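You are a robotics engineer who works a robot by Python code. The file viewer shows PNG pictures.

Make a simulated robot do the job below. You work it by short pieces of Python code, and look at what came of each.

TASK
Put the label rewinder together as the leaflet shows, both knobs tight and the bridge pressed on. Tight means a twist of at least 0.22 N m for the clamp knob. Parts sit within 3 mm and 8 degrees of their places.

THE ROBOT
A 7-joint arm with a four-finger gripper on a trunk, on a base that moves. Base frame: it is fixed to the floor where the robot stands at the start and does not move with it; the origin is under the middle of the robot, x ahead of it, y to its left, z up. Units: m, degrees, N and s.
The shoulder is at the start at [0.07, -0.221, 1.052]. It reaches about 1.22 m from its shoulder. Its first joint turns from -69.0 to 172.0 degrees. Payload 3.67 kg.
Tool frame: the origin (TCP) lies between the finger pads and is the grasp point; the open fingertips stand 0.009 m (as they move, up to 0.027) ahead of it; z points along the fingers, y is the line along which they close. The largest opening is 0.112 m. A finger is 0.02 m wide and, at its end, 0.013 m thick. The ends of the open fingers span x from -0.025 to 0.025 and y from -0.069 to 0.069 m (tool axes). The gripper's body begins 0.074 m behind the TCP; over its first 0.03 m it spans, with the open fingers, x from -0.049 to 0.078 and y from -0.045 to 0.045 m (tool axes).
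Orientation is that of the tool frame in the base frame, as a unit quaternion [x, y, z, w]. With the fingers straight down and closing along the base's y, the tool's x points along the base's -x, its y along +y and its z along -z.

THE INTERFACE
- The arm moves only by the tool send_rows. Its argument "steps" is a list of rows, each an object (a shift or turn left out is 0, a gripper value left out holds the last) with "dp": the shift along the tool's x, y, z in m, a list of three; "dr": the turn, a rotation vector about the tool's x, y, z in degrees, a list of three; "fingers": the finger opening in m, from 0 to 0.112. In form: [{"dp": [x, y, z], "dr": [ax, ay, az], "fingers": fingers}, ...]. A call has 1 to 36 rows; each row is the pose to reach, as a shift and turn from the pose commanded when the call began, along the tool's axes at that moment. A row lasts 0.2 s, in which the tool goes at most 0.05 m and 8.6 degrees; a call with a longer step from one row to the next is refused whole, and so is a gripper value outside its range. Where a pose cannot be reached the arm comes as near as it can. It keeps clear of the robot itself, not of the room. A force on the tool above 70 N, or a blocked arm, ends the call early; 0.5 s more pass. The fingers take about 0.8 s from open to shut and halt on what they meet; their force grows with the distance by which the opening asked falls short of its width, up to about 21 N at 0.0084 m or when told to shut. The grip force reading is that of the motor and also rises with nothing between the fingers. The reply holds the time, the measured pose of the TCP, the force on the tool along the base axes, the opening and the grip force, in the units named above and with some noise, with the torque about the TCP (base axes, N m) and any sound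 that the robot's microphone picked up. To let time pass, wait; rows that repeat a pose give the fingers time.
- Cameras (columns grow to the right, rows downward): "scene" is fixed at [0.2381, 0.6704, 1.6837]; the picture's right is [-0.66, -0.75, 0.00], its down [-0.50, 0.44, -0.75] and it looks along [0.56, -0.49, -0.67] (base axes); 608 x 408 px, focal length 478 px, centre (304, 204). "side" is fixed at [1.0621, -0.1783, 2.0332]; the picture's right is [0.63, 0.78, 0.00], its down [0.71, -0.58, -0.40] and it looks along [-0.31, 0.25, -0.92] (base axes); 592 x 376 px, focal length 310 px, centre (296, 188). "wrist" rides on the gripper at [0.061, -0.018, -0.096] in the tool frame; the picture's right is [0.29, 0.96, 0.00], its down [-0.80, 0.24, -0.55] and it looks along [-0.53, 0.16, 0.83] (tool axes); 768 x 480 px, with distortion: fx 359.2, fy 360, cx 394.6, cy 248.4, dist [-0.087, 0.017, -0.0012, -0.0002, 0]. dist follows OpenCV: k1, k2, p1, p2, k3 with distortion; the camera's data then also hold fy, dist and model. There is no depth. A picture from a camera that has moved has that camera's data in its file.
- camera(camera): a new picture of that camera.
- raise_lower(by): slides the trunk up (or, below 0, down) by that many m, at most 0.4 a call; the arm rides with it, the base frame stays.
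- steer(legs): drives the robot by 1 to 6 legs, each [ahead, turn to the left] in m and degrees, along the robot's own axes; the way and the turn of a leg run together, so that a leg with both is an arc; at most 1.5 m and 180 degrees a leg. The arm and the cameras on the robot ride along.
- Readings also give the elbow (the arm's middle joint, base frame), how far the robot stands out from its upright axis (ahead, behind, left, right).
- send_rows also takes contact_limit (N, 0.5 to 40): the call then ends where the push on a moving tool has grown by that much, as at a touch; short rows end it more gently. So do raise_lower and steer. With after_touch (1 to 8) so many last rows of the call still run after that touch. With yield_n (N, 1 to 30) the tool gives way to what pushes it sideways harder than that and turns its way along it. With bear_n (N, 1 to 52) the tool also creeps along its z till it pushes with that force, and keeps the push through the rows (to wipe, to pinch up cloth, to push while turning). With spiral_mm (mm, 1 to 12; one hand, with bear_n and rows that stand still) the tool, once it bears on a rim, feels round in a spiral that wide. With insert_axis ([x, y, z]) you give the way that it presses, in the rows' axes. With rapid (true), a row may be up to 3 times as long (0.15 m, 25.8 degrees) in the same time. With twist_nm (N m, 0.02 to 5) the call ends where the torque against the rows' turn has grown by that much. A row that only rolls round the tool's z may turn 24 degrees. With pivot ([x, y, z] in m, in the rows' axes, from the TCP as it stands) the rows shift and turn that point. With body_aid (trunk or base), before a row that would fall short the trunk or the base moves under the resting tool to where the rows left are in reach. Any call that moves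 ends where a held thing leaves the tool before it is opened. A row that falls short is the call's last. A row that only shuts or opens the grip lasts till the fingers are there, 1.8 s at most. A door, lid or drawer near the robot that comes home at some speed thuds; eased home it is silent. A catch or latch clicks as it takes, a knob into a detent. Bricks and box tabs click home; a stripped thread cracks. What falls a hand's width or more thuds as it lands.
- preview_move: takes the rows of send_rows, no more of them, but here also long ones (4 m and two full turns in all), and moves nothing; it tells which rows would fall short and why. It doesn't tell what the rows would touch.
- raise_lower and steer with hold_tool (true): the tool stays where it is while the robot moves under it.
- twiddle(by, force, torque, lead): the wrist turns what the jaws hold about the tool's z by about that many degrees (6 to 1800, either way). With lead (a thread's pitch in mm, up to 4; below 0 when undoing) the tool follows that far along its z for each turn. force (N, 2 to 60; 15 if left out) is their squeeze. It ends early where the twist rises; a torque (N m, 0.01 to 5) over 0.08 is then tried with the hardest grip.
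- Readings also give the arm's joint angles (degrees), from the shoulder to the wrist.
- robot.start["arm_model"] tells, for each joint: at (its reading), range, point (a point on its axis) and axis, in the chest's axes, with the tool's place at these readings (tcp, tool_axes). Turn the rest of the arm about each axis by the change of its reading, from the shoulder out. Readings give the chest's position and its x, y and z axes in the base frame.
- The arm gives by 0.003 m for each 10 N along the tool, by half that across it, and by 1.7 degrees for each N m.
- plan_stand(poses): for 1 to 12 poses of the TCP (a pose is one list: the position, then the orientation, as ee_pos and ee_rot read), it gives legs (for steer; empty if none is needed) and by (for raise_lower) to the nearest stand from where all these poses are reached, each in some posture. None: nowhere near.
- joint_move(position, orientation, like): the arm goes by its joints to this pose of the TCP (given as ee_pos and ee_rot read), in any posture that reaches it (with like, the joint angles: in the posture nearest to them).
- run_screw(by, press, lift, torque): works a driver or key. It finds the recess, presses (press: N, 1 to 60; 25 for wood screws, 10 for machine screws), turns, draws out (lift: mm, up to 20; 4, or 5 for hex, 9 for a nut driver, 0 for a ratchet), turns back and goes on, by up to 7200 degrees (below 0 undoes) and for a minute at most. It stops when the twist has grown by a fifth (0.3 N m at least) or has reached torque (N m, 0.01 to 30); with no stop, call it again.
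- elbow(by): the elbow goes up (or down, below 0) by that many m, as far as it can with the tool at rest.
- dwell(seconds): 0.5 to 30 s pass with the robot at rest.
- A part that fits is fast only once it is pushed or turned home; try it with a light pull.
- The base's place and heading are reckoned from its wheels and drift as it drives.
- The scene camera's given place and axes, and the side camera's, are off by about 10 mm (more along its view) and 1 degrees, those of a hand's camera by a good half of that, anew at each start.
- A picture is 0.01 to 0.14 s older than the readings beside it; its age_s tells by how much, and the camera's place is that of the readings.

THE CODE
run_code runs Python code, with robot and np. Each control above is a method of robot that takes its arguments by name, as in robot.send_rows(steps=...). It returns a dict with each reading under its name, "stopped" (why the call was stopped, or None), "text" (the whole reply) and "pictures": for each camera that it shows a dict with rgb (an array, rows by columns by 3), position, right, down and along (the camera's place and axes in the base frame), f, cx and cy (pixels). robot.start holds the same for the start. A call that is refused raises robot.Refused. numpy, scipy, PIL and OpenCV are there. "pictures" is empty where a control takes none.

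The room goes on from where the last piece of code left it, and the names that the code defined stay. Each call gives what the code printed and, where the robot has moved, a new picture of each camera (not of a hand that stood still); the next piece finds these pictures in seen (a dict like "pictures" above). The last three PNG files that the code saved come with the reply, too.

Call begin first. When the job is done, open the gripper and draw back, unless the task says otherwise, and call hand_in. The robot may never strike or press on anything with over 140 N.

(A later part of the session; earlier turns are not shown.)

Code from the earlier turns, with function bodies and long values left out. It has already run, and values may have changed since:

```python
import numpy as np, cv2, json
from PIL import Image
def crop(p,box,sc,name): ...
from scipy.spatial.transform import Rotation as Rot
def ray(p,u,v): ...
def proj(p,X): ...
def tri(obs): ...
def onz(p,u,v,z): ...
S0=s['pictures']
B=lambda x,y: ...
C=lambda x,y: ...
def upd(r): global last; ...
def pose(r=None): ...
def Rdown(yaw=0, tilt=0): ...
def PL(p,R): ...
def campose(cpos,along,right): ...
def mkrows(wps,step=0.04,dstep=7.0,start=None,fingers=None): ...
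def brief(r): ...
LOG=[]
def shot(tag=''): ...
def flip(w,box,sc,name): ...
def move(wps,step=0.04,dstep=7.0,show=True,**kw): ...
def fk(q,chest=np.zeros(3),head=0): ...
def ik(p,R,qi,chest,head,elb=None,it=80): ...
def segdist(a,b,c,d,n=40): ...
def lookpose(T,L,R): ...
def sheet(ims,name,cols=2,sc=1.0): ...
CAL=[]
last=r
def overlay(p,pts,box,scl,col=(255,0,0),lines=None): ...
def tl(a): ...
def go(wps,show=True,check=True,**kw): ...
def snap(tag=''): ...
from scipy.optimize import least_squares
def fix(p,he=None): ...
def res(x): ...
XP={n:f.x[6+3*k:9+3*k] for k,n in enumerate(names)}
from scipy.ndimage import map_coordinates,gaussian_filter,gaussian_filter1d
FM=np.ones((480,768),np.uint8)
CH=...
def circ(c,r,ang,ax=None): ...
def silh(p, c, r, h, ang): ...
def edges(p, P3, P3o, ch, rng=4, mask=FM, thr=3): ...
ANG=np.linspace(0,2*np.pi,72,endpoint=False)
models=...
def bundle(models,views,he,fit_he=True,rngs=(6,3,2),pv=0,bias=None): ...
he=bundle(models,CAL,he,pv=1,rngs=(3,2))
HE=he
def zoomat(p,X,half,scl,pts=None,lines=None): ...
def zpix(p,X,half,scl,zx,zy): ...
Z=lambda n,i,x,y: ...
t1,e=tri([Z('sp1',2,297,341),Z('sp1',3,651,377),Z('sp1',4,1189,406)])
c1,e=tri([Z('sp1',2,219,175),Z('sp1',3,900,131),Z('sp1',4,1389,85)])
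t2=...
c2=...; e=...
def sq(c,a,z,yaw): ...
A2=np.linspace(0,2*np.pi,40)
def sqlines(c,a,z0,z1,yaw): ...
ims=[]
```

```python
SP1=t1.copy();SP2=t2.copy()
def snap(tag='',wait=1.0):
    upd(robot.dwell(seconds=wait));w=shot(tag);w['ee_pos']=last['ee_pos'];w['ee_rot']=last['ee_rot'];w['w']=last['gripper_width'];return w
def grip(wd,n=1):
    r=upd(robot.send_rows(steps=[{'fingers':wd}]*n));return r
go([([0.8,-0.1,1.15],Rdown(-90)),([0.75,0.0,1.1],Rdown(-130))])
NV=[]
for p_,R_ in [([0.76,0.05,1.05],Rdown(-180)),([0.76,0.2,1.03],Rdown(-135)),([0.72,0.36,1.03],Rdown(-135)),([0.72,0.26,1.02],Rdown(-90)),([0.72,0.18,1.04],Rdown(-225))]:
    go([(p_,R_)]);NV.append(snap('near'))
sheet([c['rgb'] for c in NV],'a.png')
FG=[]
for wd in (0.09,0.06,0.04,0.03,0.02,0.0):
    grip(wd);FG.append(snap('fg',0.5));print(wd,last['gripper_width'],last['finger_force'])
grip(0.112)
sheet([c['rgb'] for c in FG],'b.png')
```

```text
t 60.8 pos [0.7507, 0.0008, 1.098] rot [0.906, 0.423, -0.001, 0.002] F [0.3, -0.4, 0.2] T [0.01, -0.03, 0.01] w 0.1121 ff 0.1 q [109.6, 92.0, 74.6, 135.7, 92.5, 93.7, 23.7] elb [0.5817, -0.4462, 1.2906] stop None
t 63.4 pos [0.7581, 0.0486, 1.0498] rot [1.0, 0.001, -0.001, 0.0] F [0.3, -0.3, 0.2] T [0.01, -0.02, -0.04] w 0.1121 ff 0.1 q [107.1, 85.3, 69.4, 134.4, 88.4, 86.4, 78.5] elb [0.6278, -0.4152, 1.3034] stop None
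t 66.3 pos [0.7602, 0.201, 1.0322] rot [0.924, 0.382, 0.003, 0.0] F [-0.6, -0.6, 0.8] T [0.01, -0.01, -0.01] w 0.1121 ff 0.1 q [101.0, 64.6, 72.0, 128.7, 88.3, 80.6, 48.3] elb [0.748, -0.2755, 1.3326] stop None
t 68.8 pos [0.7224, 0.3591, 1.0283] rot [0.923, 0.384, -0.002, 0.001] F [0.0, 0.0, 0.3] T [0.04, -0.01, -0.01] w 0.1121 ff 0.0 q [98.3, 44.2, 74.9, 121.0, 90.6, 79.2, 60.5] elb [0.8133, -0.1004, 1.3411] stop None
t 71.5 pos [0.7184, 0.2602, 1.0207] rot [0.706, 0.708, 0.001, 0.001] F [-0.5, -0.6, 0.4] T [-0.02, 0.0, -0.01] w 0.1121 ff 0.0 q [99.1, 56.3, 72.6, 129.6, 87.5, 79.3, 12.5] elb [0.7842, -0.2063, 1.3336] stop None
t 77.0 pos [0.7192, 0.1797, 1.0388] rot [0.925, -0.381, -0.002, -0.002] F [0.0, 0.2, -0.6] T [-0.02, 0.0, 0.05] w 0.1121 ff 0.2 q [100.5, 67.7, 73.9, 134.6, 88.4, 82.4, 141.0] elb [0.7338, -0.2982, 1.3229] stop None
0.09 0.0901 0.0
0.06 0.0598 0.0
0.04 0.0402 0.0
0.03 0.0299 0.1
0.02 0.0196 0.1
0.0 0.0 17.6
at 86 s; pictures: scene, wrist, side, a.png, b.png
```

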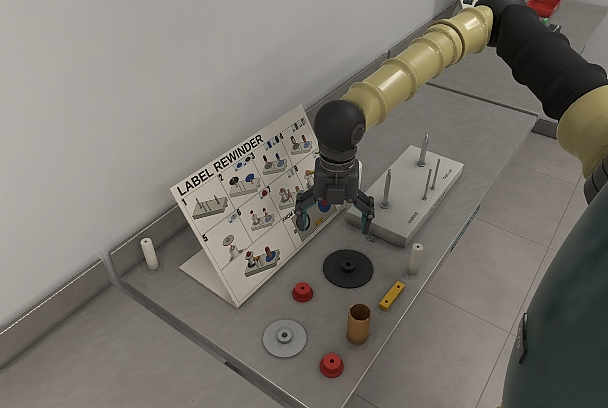

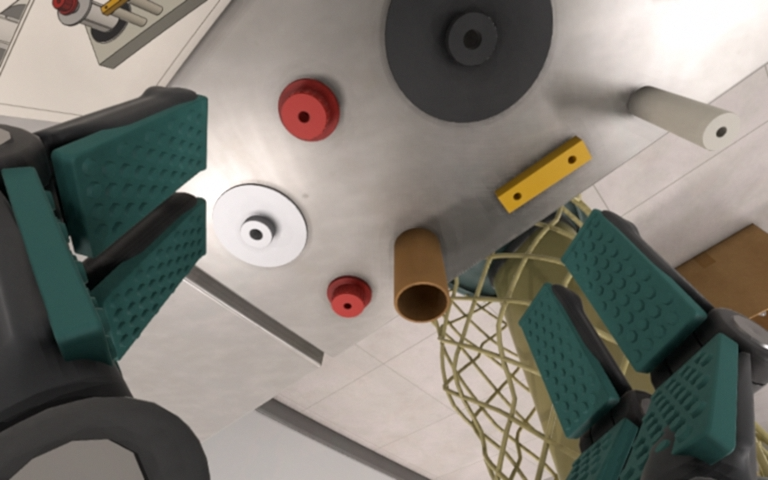

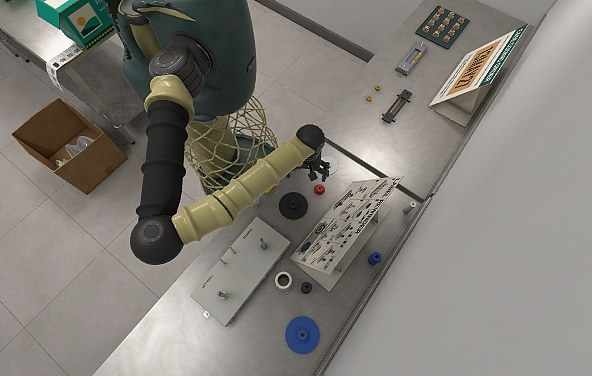

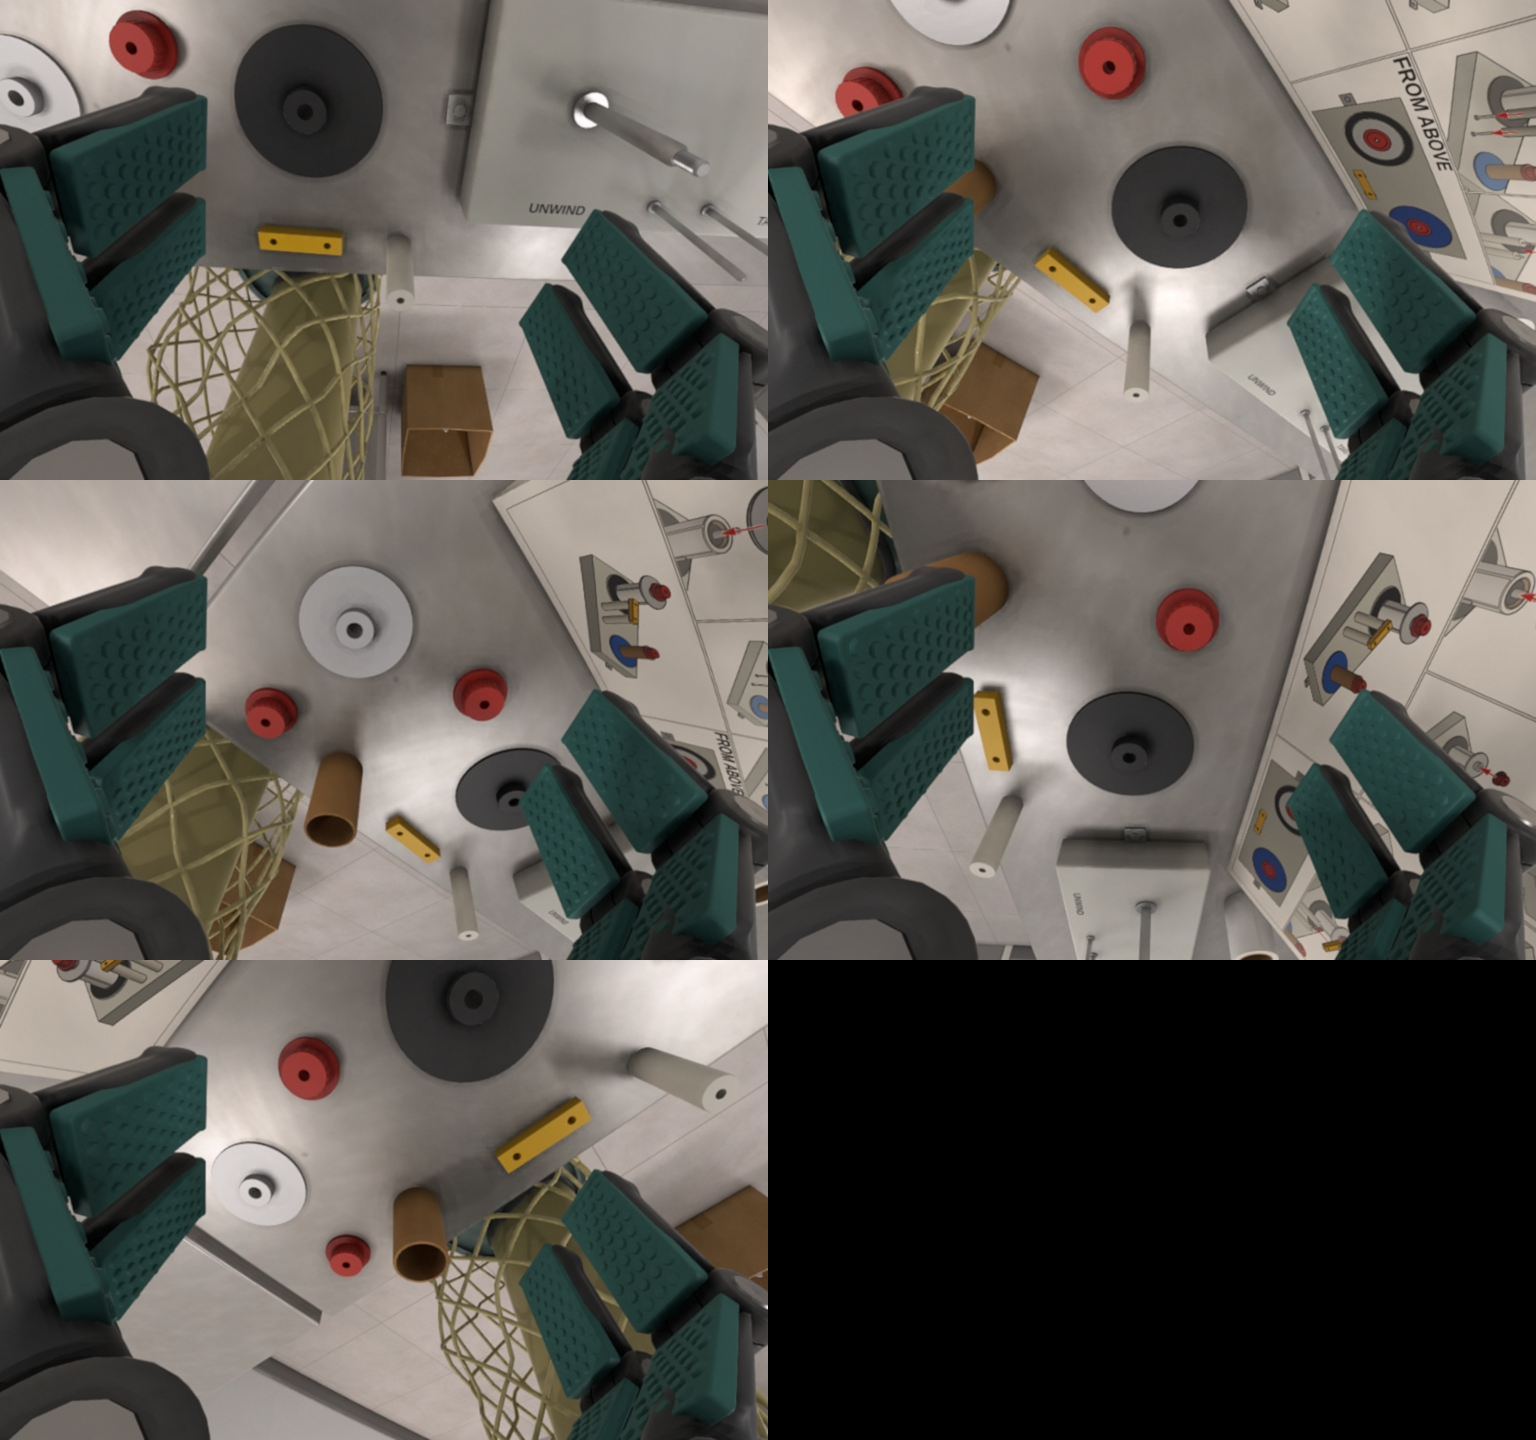

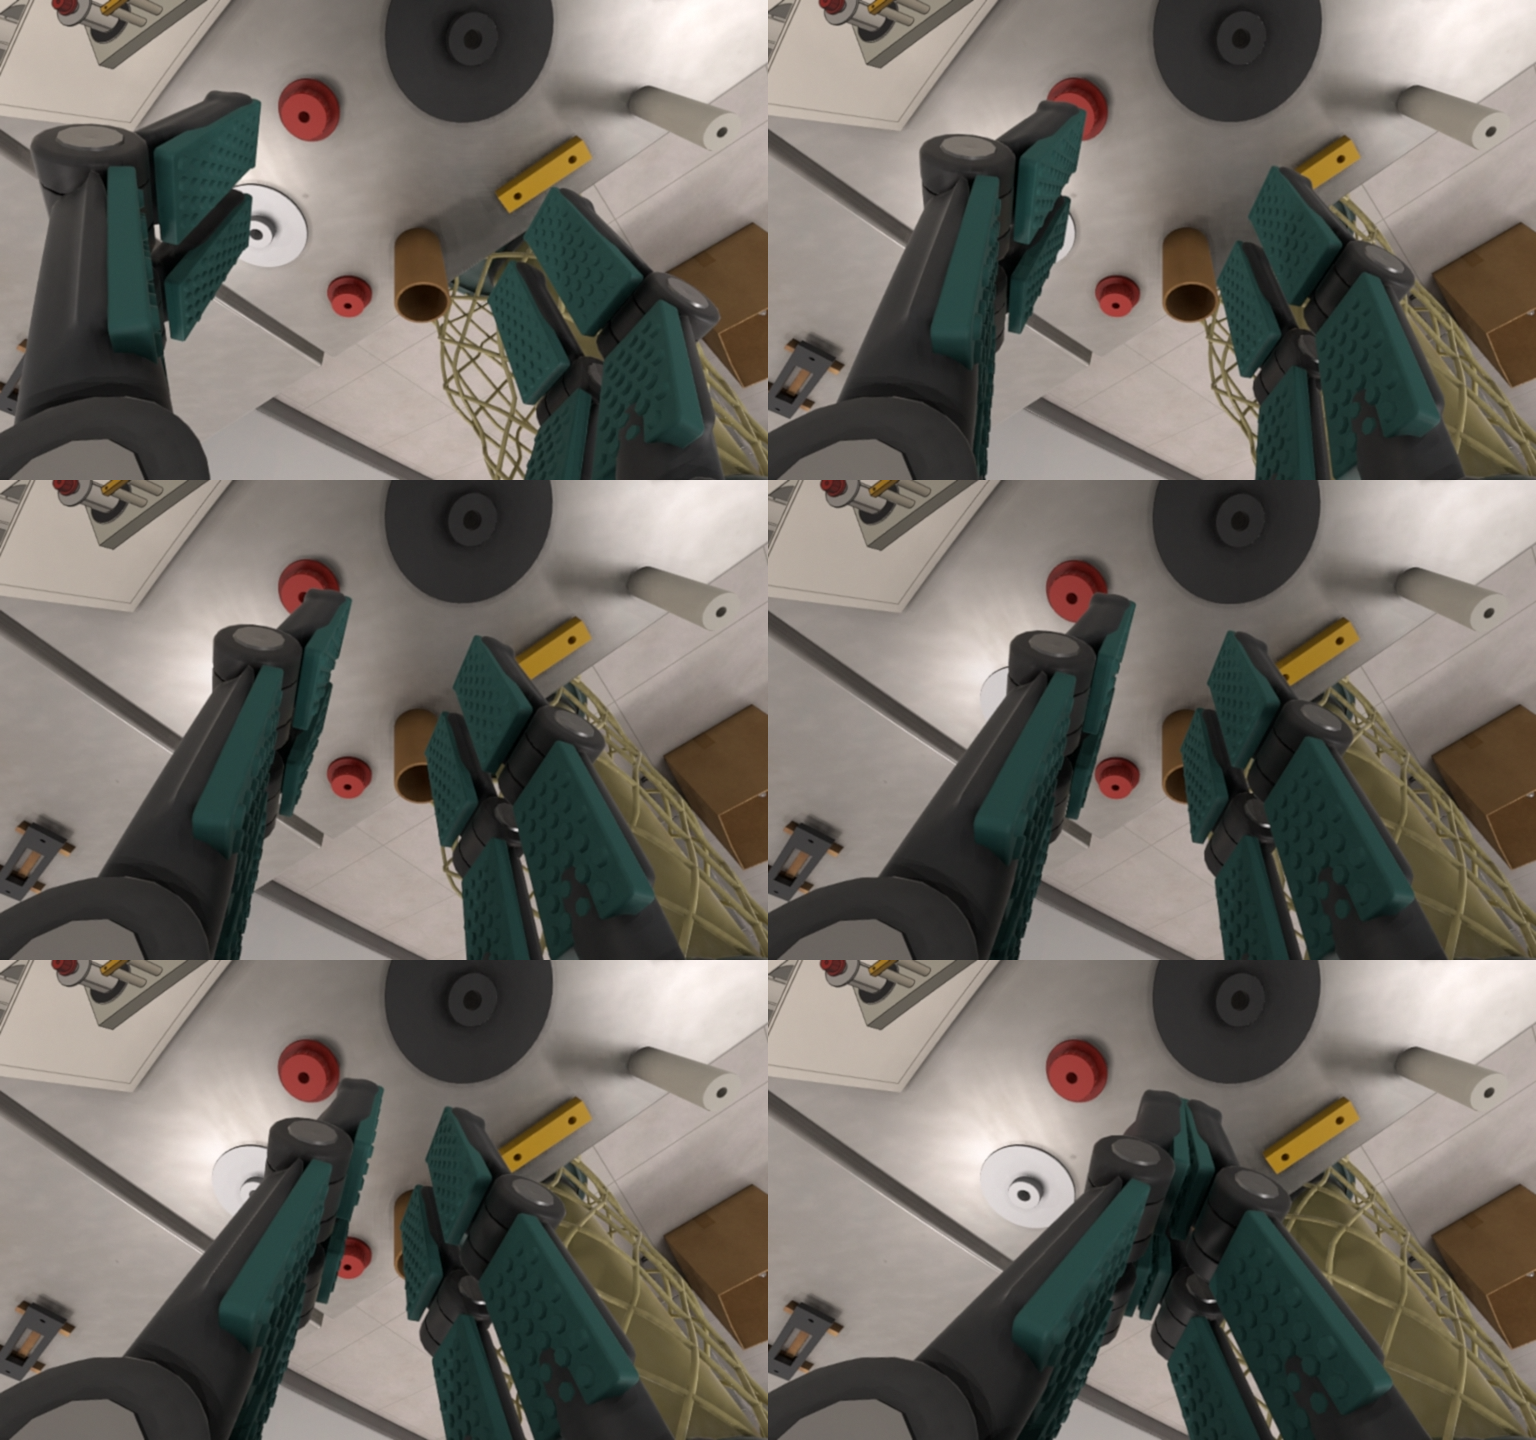

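```python
# refine nominal camera-in-tool from all snaps
SN=[c for c in LOG if c.get('ee_rot') is not None]
Ms=[];ts=[]
for c in SN:
    R_=Rot.from_quat(c['ee_rot']);Ms.append(R_.as_matrix().T@np.stack([c['right'],c['down'],c['along']],1));ts.append(R_.inv().apply(c['position']-np.array(c['ee_pos'])))
RR=Rot.from_matrix(np.array(Ms));Rtc=RR.mean();ptc=np.mean(ts,0);print(ptc,np.std(ts,0),np.degrees((RR*Rtc.inv()).as_rotvec()).std(0))
def toolcam(p):
    q=dict(p);q['position']=ptc.copy();q['right'],q['down'],q['along']=Rtc.as_matrix().T;return fix(q)
def toolpose(p):
    M=np.stack([p['right'],p['down'],p['along']],1);R_=Rot.from_matrix(M)*Rtc.inv();return np.array(p['position'])-R_.apply(ptc),R_
tc=toolcam(NV[0]);print(tc['position'])
def ony(p,u,v,y):
    o,d=ray(p,u,v);return o+d*(y-o[1])/d[1]
for wd,L in [(0.112,[(597,210),(562,260),(547,285),(519,323),(707,318),(650,374)]),(0.09,[(551,188),(523,240),(508,262),(489,303),(642,280),(592,337)]),(0.06,[(506,167),(480,219),(469,242),(450,284),(573,247),(533,305)]),(0.04,[(475,155),(453,209),(441,232),(426,274),(530,231),(497,292)]),(0.03,[(460,151),(440,204),(429,229),(413,270)]),(0.02,[(445,147),(426,201),(416,226),(401,268)])]:
    print(wd,[list(np.round(ony(tc,u,v,wd/2)[[0,2]]*1000,1)) for u,v in L])
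print([list(np.round(ony(tc,u,v,-0.056)[[0,2]]*1000,1)) for u,v in [(207,97),(207,168),(205,199),(205,254)]])
NVf=[fix(c) for c in NV]
ob={'blackfl':{0:(305,112),1:(412,221),3:(361,278),4:(473,39)},'knobB':{0:(131,48),1:(341,67),2:(484,225),3:(421,149),4:(304,115)},'knobA':{1:(89,104),2:(265,242),4:(346,305)},'grey':{0:(16,99),2:(354,150),4:(255,233)},'core':{2:(331,349),4:(420,301)},'roller1':{0:(400,300),1:(368,395),2:(468,456),3:(214,390),4:(721,134)},'brA':{0:(273,242),1:(284,269),2:(399,353),3:(217,232),4:(517,196)},'brB':{0:(327,246),1:(324,300),2:(427,375),3:(228,279),4:(571,160)}}
for n,o in ob.items():
    X,e=tri([(NVf[i],*uv) for i,uv in o.items()]);XP[n]=X;print(n,X,np.round(np.array(e)*1000,1))
```

```text
[ 0.0612 -0.0188 -0.0961] [0.0006 0.0009 0.0008] [0.0816 0.0738 0.0754]
[ 0.0546 -0.0159 -0.0873]
0.112 [[np.float64(25.4), np.float64(5.2)], [np.float64(5.8), np.float64(6.1)], [np.float64(-4.5), np.float64(5.3)], [np.float64(-24.3), np.float64(6.3)], [np.float64(26.3), np.float64(-40.9)], [np.float64(9.0), np.float64(-41.1)]]
0.09 [[np.float64(24.5), np.float64(15.7)], [np.float64(4.7), np.float64(14.9)], [np.float64(-5.9), np.float64(16.3)], [np.float64(-23.6), np.float64(13.3)], [np.float64(26.5), np.float64(-33.0)], [np.float64(8.9), np.float64(-32.6)]]
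0.06 [[np.float64(25.3), np.float64(20.2)], [np.float64(5.2), np.float64(21.0)], [np.float64(-4.6), np.float64(20.9)], [np.float64(-23.8), np.float64(19.7)], [np.float64(27.3), np.float64(-28.3)], [np.float64(10.7), np.float64(-28.0)]]
0.04 [[np.float64(25.2), np.float64(23.3)], [np.float64(5.6), np.float64(22.4)], [np.float64(-5.5), np.float64(24.7)], [np.float64(-22.9), np.float64(21.3)], [np.float64(27.8), np.float64(-27.7)], [np.float64(12.3), np.float64(-28.5)]]
0.03 [[np.float64(24.9), np.float64(23.7)], [np.float64(6.1), np.float64(22.3)], [np.float64(-4.8), np.float64(23.4)], [np.float64(-23.4), np.float64(22.6)]]
0.02 [[np.float64(24.7), np.float64(23.8)], [np.float64(5.9), np.float64(22.0)], [np.float64(-4.7), np.float64(22.8)], [np.float64(-22.9), np.float64(21.4)]]
[[np.float64(25.2), np.float64(6.3)], [np.float64(5.2), np.float64(7.3)], [np.float64(-4.3), np.float64(6.2)], [np.float64(-24.6), np.float64(6.1)]]
blackfl [0.732  0.1122 0.8522] [0.5 0.3 0.9 0.5]
knobB [0.745  0.2416 0.857 ] [0.5 0.2 0.4 1.  0.5]
knobA [0.5714 0.3156 0.8564] [0.7 0.3 1. ]
grey [0.6802 0.3457 0.8494] [0.6 0.6 0.6]
core [0.5899 0.2265 0.9149] [0.7 0.7]
roller1 [0.6267 0.0036 0.9201] [0.2 0.6 0.8 1.1 1.1]
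brA [0.6017 0.1229 0.8481] [0.3 0.  0.6 0.9 0.6]
brB [0.6124 0.0722 0.8482] [0.7 0.7 0.1 1.  0.7]
at 86 s; pictures: none, as the robot has not moved
```

```python
M2={'blackfl':dict(x=np.r_[XP['blackfl'][:2],0.840,0.056],h=0.003,ch='dark',v=[0,1,3,4]),
'blackfl_hole':dict(x=np.r_[XP['blackfl'],0.0064],h=0,ch='dark',v=[0,1,3,4],thr=1.5),
'grey_hole':dict(x=np.r_[XP['grey'],0.0064],h=0,ch='dark',v=[0,2,4]),
'knobB_hole':dict(x=np.r_[XP['knobB'],0.004],h=0,ch='dark',v=[0,1,2,3,4]),
'knobA_hole':dict(x=np.r_[XP['knobA'],0.004],h=0,ch='dark',v=[1,2,4]),
'roller1_hole':dict(x=np.r_[XP['roller1'],0.0033],h=0,ch='dark',v=[0,1,2,3,4]),
'brA':dict(x=np.r_[XP['brA'],0.003],h=0,ch='dark',v=[0,1,2,3,4]),
'brB':dict(x=np.r_[XP['brB'],0.003],h=0,ch='dark',v=[0,1,2,3,4]),
'core_in':dict(x=np.r_[XP['core'],0.018],h=0,ch='dark',v=[2,4],thr=1.5)}
bundle(M2,NV,HE,fit_he=False)
p_,R_=toolpose(shot())
for d in [(0,0,0),(0.002,0,0),(0.002,0.002,0),(0.002,0.002,0.002),(0.03,0.002,0.002),(0,0,0)]:
    pass
prev=np.zeros(3)
for d in [(0.002,0,0),(0.002,0.002,0),(0.002,0.002,-0.002),(0.03,0.002,-0.002),(0,0,0)]:
    d=np.array(d);r=upd(robot.send_rows(steps=[{'dp':list(d-prev)}]));prev=d
    e0=R_.inv().apply(np.array(r['ee_pos'])-p_)
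    w=snap();pc,Rc=toolpose(w)
    print(d,'end',e0,'ee',R_.inv().apply(np.array(w['ee_pos'])-p_),'cam',R_.inv().apply(pc-p_),(R_.inv()*Rc).as_rotvec(degrees=True))
ims=[zoomat(NVf[1],XP['blackfl'],80,4,lines=[circ(M2['blackfl_hole']['x'][:3],0.015,A2),circ(M2['blackfl']['x'][:3],M2['blackfl']['x'][3],A2)]),zoomat(NVf[1],XP['knobB'],40,8),zoomat(NVf[2],XP['knobA'],40,8),zoomat(NVf[2],XP['grey'],80,4),zoomat(NVf[4],XP['core'],80,4),zoomat(NVf[4],XP['brA'],80,4)]
sheet(ims,'c.png',3)
```

```text
blackfl [731.9 112.3 838.6  59.8  -0. ]
blackfl_hole [731.7 112.3 851.6   6.1  -0. ]
grey_hole [680.8 345.5 849.4   6.   -0. ]
knobB_hole [744.9 241.8 856.7   4.   -0. ]
knobA_hole [571.7 315.4 856.9   3.7   0. ]
roller1_hole [626.2   3.2 919.4   2.9   0. ]
brA [602.  123.2 848.3   3.2  -0. ]
brB [612.3  72.2 848.2   3.1  -0. ]
core_in [589.1 226.6 916.8  19.9   0. ]
[0.002 0.    0.   ] end [0.0031 0.0003 0.0005] ee [0.003  0.0003 0.0005] cam [ 0.0018  0.0002 -0.0002] [ 0.0326  0.0589 -0.0023]
[0.002 0.002 0.   ] end [ 0.0019  0.0015 -0.0002] ee [ 0.0017  0.0015 -0.0002] cam [ 0.0011  0.0026 -0.0002] [ 0.0431 -0.0351  0.009 ]
[ 0.002  0.002 -0.002] end [ 0.003   0.0011 -0.0013] ee [ 0.0028  0.001  -0.0013] cam [ 0.0027  0.0027 -0.0017] [0.0553 0.0029 0.0706]
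[ 0.03   0.002 -0.002] end [ 0.0318  0.0016 -0.0019] ee [ 0.032   0.0019 -0.002 ] cam [ 0.031   0.0037 -0.0029] [ 0.0016 -0.0401 -0.0982]
[0 0 0] end [-0.0008 -0.001   0.0001] ee [-0.0008 -0.0007 -0.0001] cam [-0.0012 -0.0013 -0.0009] [0.0301 0.0379 0.0778]
at 96 s; pictures: scene, wrist, side, c.png
```

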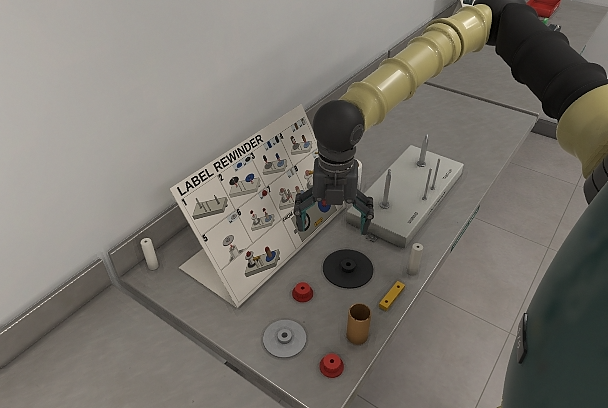

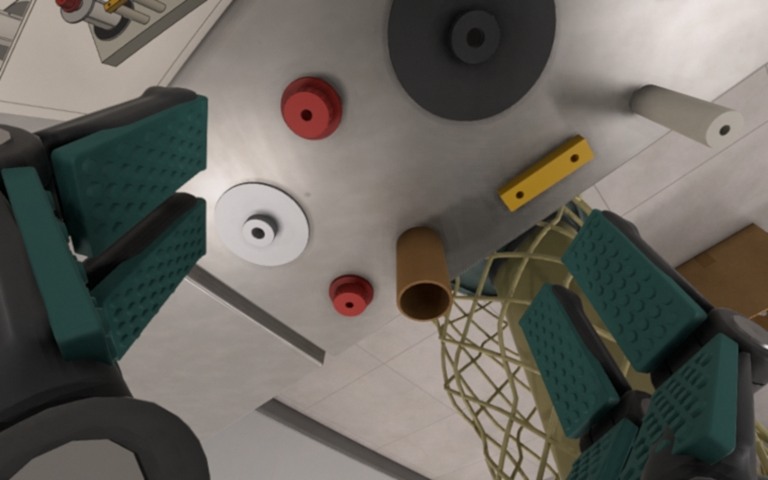

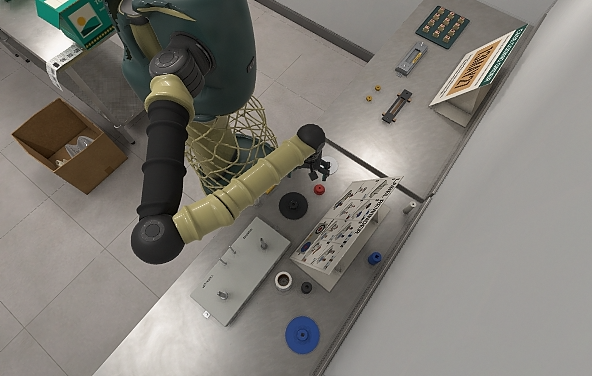

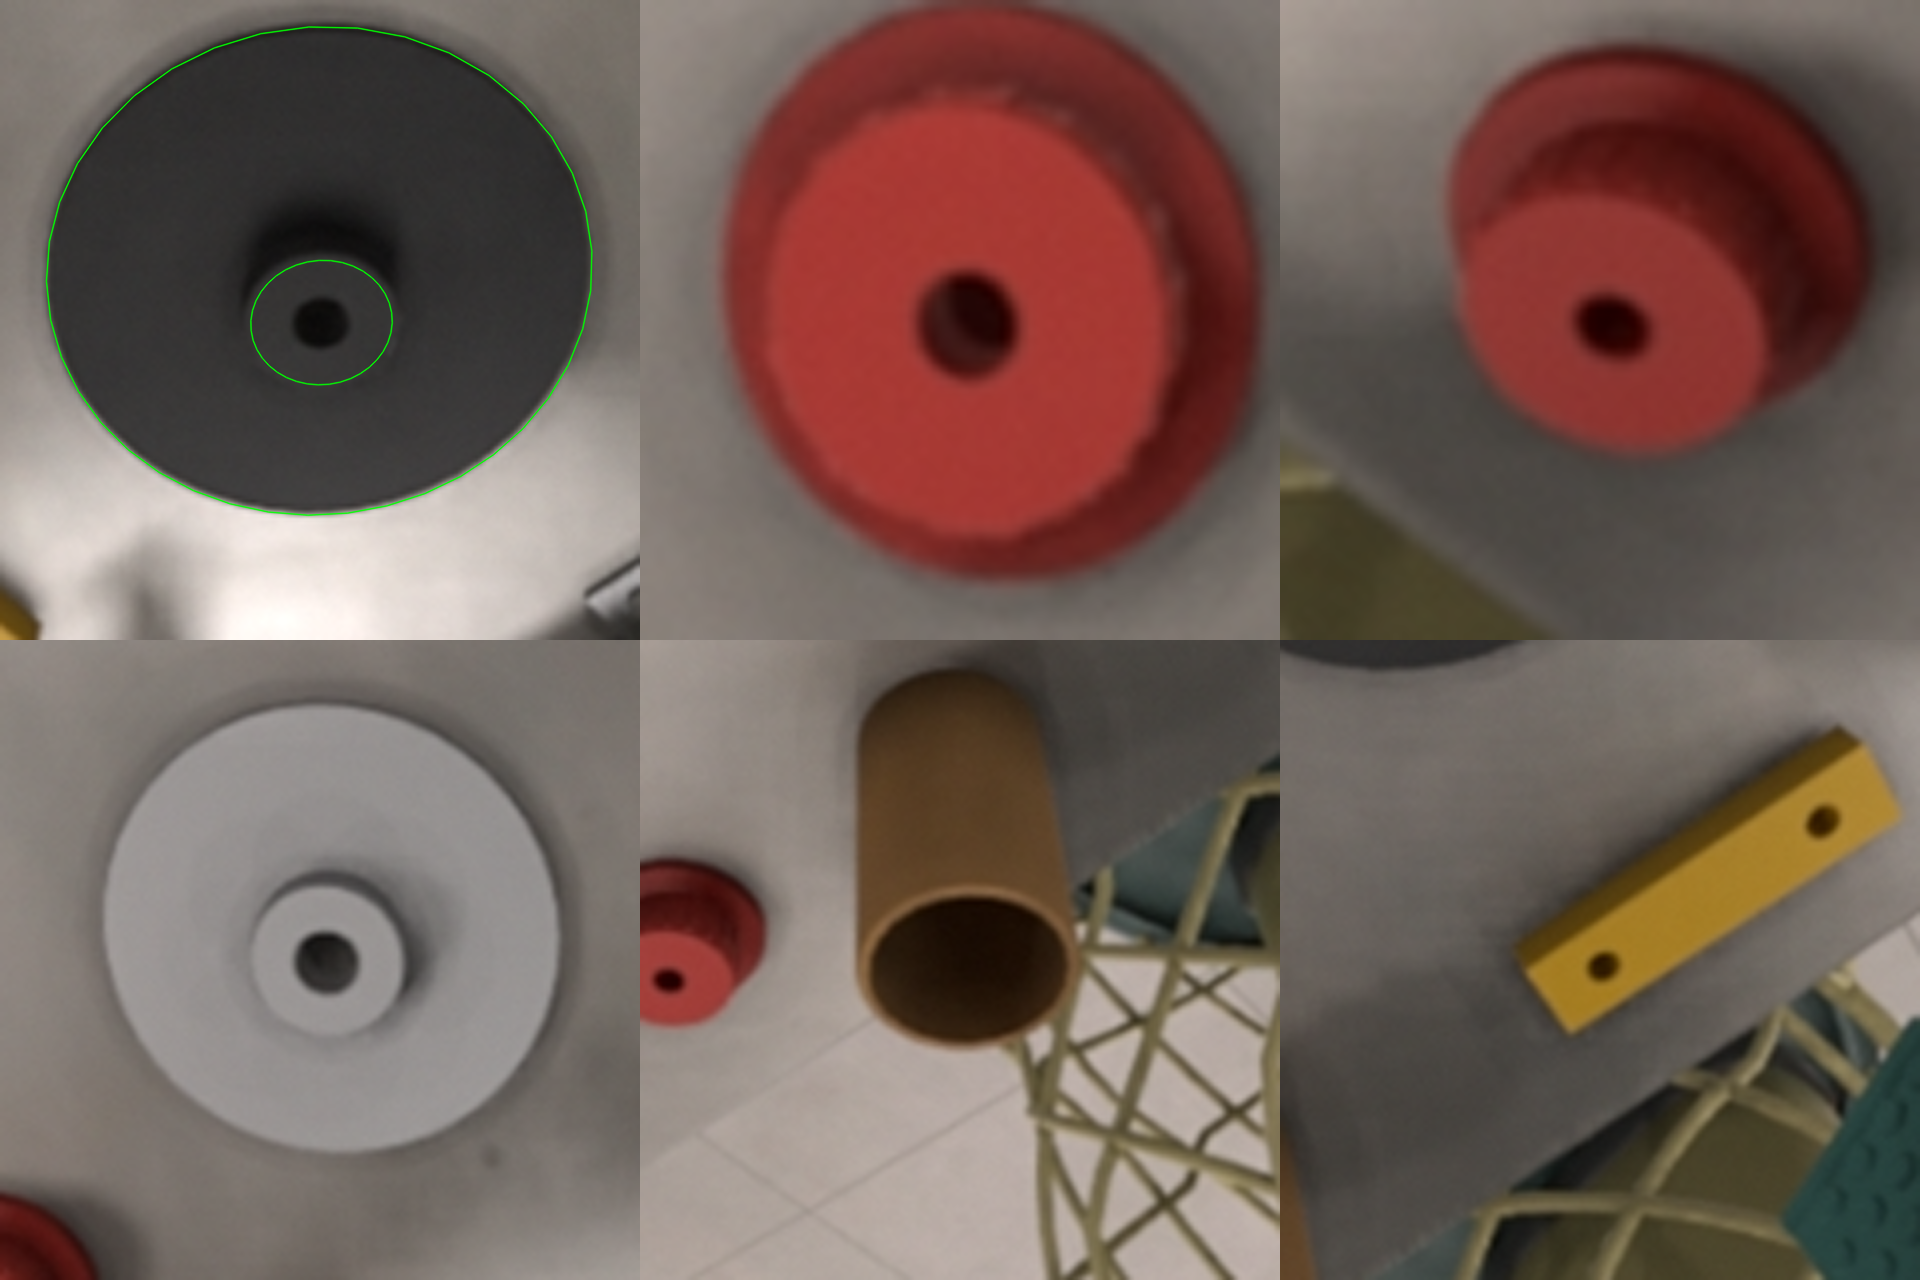

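```python
def meas(tag=''):
    w=shot(tag);return toolpose(w)
CMD=list(meas())
def sync(a=1.0):
    pm,Rm=meas();CMD[0]=CMD[0]+a*(pm-CMD[0]);CMD[1]=CMD[1]*Rot.from_rotvec(a*(CMD[1].inv()*Rm).as_rotvec());return pm,Rm
def ypr(R):
    M=R.as_matrix();return np.round([np.degrees(np.arctan2(-M[1,0],-M[0,0])),np.degrees(M[0,2]),np.degrees(M[1,2])],2)
def rep(r):
    pm,Rm=meas()
    extra=[l for l in r['text'].split('\n') if not any(l.startswith(k) for k in('time','ee_','ft_','wrist_t','gripper_w','finger_f','joint','elbow','trunk','robot x','stands','chest'))]
    print('t',r['time'],'P',np.round(pm*1000,1),'yaw/lean',ypr(Rm),'F',r['ft_force'],'T',r['wrist_torque'],'w',r['gripper_width'],'ff',r['finger_force'],'q',np.round(r['joint angles']).astype(int),'elb',np.round(r['elbow'],2),'cz',r['chest position'][2],extra)
    return pm,Rm
def mv(wps,step=0.04,dstep=7.0,fingers=None,hold=0,show=True,check=True,free=True,**kw):
    if isinstance(wps,tuple):wps=[wps]
    rows=mkrows(wps,step,dstep,start=tuple(CMD),fingers=fingers);rows+=[rows[-1]]*hold
    if len(rows)>36: raise Exception('too many rows %d'%len(rows))
    if check:
        pv=robot.preview_move(steps=rows)['text']
        if 'every row is in reach' not in pv: raise Exception(pv)
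    r=upd(robot.send_rows(steps=rows,**kw))
    CMD[0],CMD[1]=np.array(wps[-1][0],float),wps[-1][1]
    if show:rep(r)
    if r['stopped'] or 'bear_n' in kw or 'yield_n' in kw:
        sync()
        if not kw: raise Exception('stopped: '+str(r['stopped']))
    elif free: sync(0.35)
    return r
def V(x,y,z):return np.array([x,y,z],float)
def at(xy,z):return np.array([xy[0],xy[1],z],float)
BF=M2['blackfl']['x'][:2].copy()
mv((at(BF,0.96),Rdown(-90)),fingers=0.055,hold=2)
mv((at(BF,0.89),Rdown(-90)),hold=2)
w=snap();wf=fix(w)
Image.fromarray(overlay(wf,None,(200,0,640,400),2.5,lines=[circ(at(BF,0.8516),0.016,A2),circ(at(BF,0.8516),0.0063,A2),circ(at(BF,0.8386),0.0598,A2)])).save('a.png')
```

```text
t 100.7 P [732.6 108.6 959.4] yaw/lean [-89.69  -0.05  -0.21] F [-0.2, 0.3, -0.5] T [-0.02, 0.0, 0.01] w 0.0545 ff 0.0 q [102  76  63 135  81  77  -1] elb [ 0.69 -0.36  1.3 ] cz 1.2816 ['mean force: [-0.15, -0.01, 0.08]']
t 101.6 P [732.7 110.1 888.9] yaw/lean [-89.62  -0.05  -0.21] F [0.4, -0.1, 0.0] T [0.0, 0.0, 0.03] w 0.0545 ff 0.0 q [ 97  73  58 132  74  70   1] elb [ 0.71 -0.34  1.28] cz 1.2816 ['mean force: [0.3, 0.11, -0.87]']
at 103 s; pictures: scene, wrist, side, a.png
```

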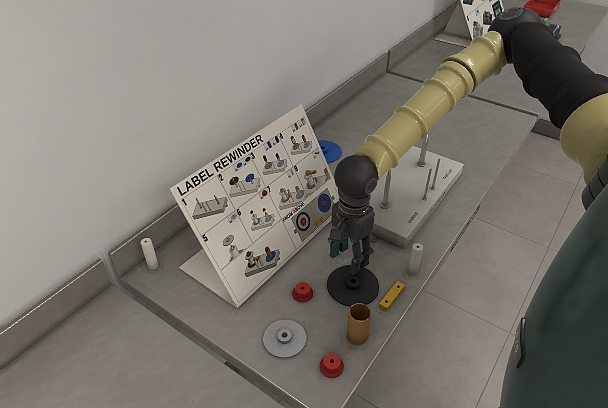

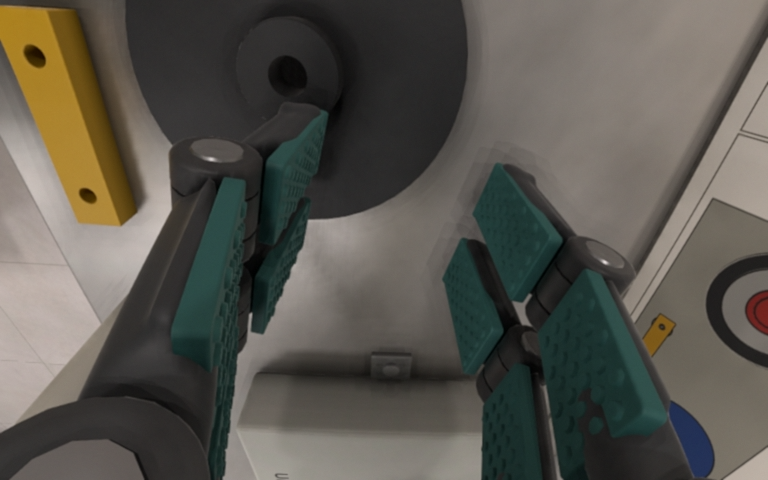

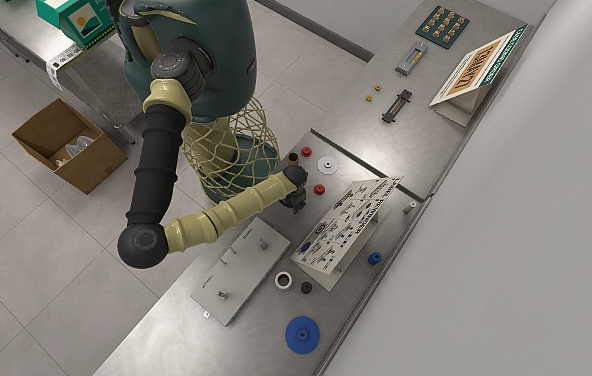

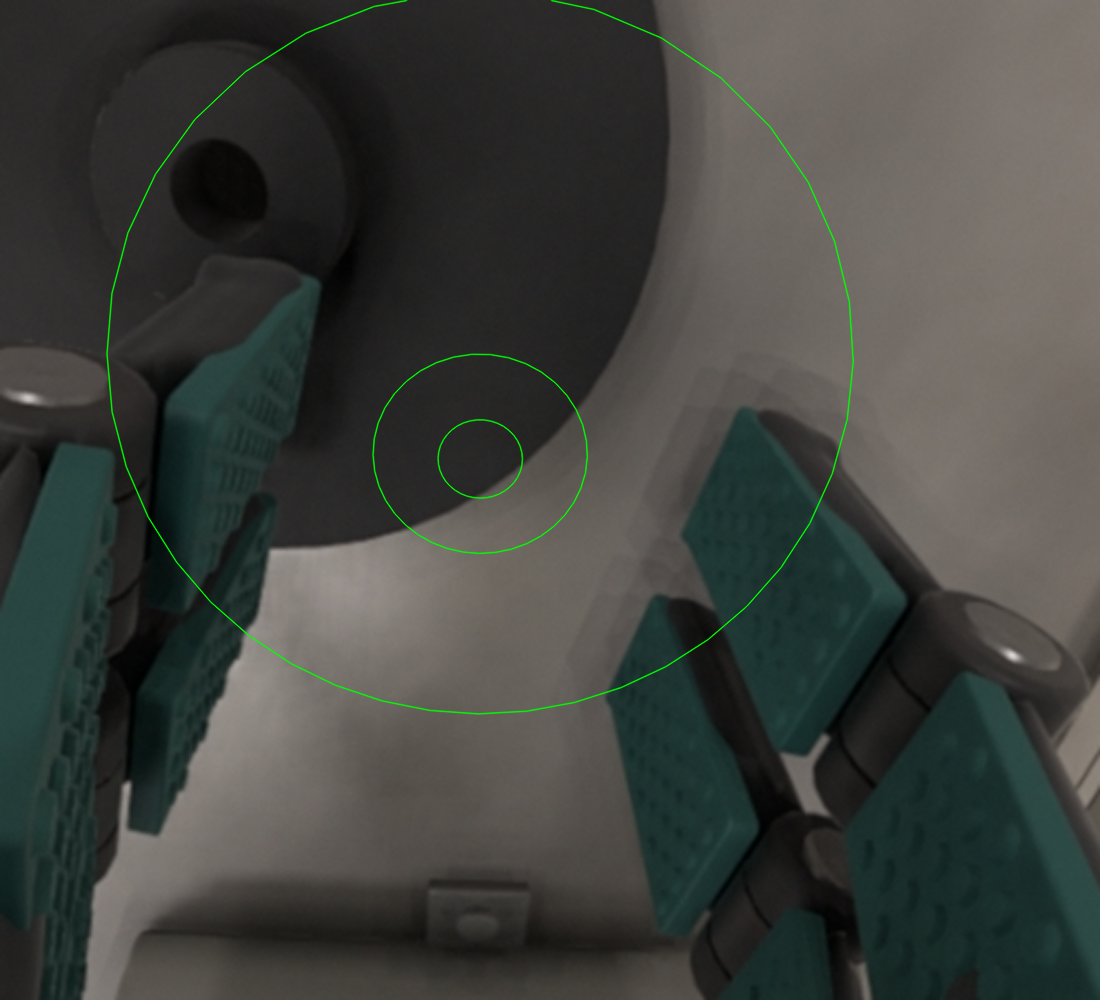

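```python
ims=[]
for w_ in LOG[-6:]:
    wf=fix(w_);print(toolpose(w_)[0],w_['age_s'])
    ims.append(overlay(wf,None,(0,0,768,480),1,lines=[circ(at(BF,0.8516),0.016,A2),circ(at(BF,0.8386),0.0598,A2)]))
sheet(ims,'a.png',2)
print(onz(fix(LOG[-1]),287.5,75.5,0.8516),BF)
sheet([overlay(S0['scene'],None,(250,130,480,400),3.5),overlay(seen['scene'],None,(250,130,480,400),3.5)],'b.png')
```

```text
[0.7197 0.1822 1.0405] 0.017
[0.7326 0.1086 0.9594] 0.022
[0.7326 0.1086 0.9594] 0.022
[0.7327 0.1101 0.8889] 0.04
[0.7329 0.11   0.8888] 0.02
[0.733  0.1101 0.889 ] 0.022
[0.689  0.1388 0.8516] [0.7319 0.1123]
at 103 s; pictures: a.png, b.png
```

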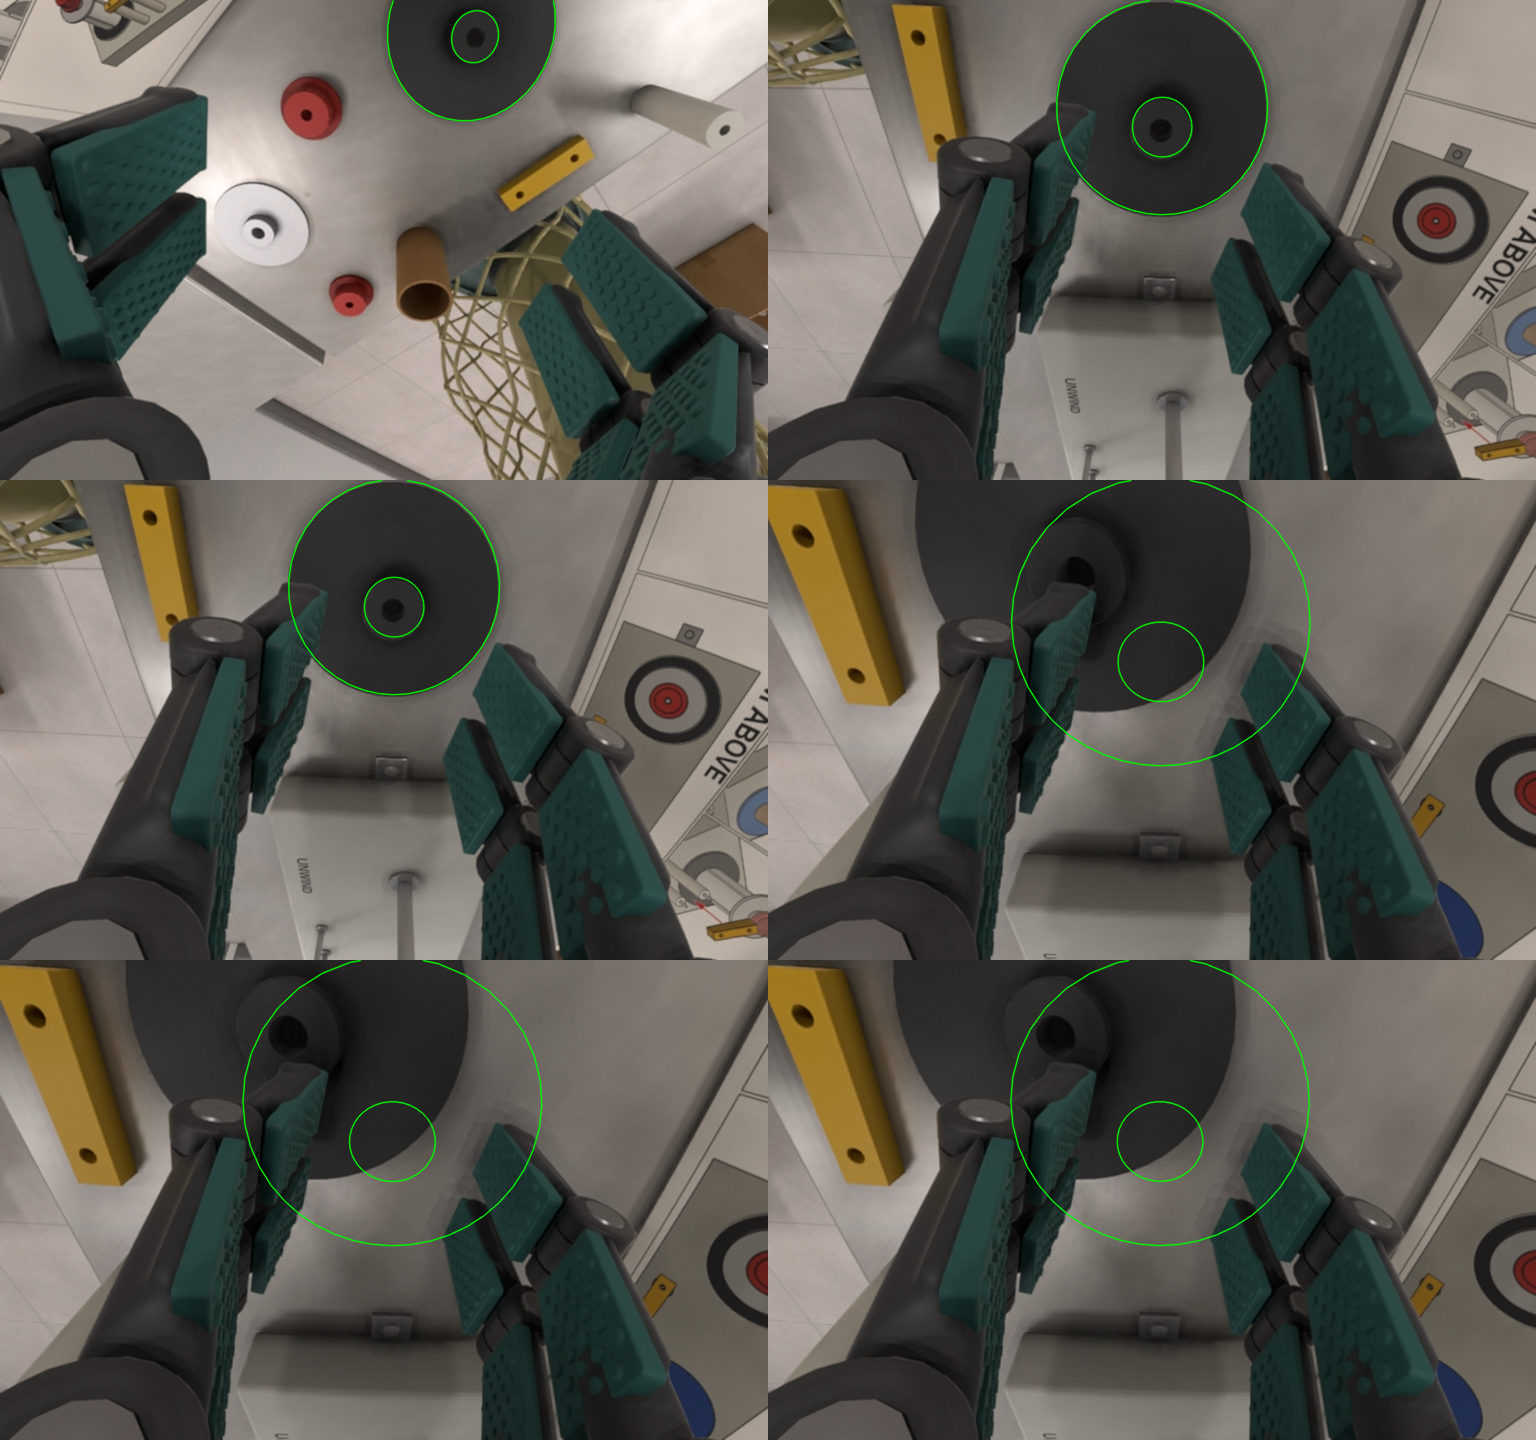

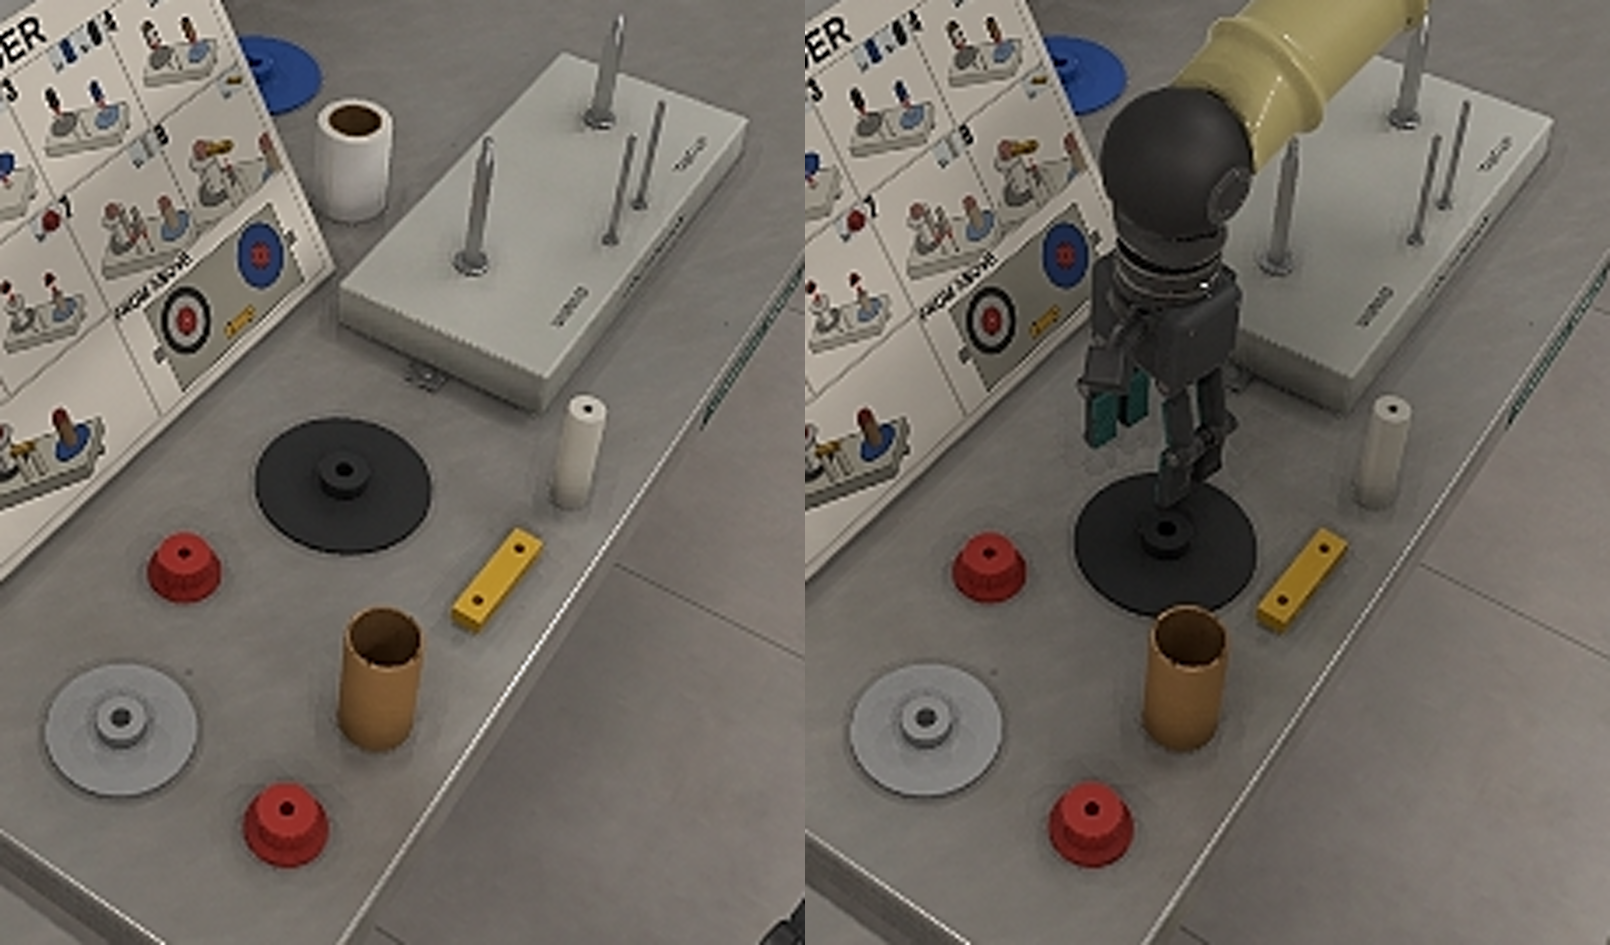

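```python
ALL=np.ones((480,768),np.uint8)
def fit1(w,c,r,h,ch,rngs=(8,4,2),mask=None,free=(0,1,3),thr=3,ang=None,quiet=False):
    p=fix(w);x=np.r_[c,r].astype(float);ang=ANG if ang is None else ang;free=list(free)
    for rng in rngs:
        e,nn,ok=edges(p,silh(p,x[:3],x[3],h,ang),silh(p,x[:3],x[3]+1e-4,h,ang),ch,rng,mask=mask,thr=thr)
        def res(z):
            y=x.copy();y[free]=z;return ((proj(p,silh(p,y[:3],y[3],h,ang[ok]))-e[ok])*nn[ok]).sum(1)
        f=least_squares(res,x[free],loss='cauchy',f_scale=0.5,x_scale=0.001);x[free]=f.x
    if not quiet:print('fit',np.round(x*1000,2),'n',ok.sum(),'inl',(abs(f.fun)<0.7).sum())
    return x
BF=np.array([0.689,0.1388])
mv([(at(CMD[0],0.905),Rdown(-90)),(at(BF,0.905),Rdown(-90)),(at(BF,0.886),Rdown(-90))],step=0.02,hold=2)
w=snap();x=fit1(w,at(BF,0.8516),0.0063,0,'dark',thr=1);x2=fit1(w,at(BF,0.8386),0.0598,0.003,'dark')
Image.fromarray(overlay(fix(w),None,(200,0,640,400),2.5,lines=[circ(x[:3],0.016,A2),circ(x[:3],x[3],A2),circ(x2[:3],x2[3],A2)])).save('a.png')
```

```text
t 104.3 P [688.3 138.7 884.2] yaw/lean [-90.25   0.18   0.27] F [0.8, 1.4, -0.5] T [0.01, -0.02, -0.01] w 0.0545 ff 0.0 q [ 94  69  59 136  70  70  10] elb [ 0.73 -0.31  1.28] cz 1.286 ['mean force: [0.32, 0.53, -0.73]']
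fit [687.39 139.89 851.6    6.19] n 72 inl 72
fit [687.41 139.9  838.6   59.63] n 47 inl 45
at 105 s; pictures: scene, wrist, side, a.png
```

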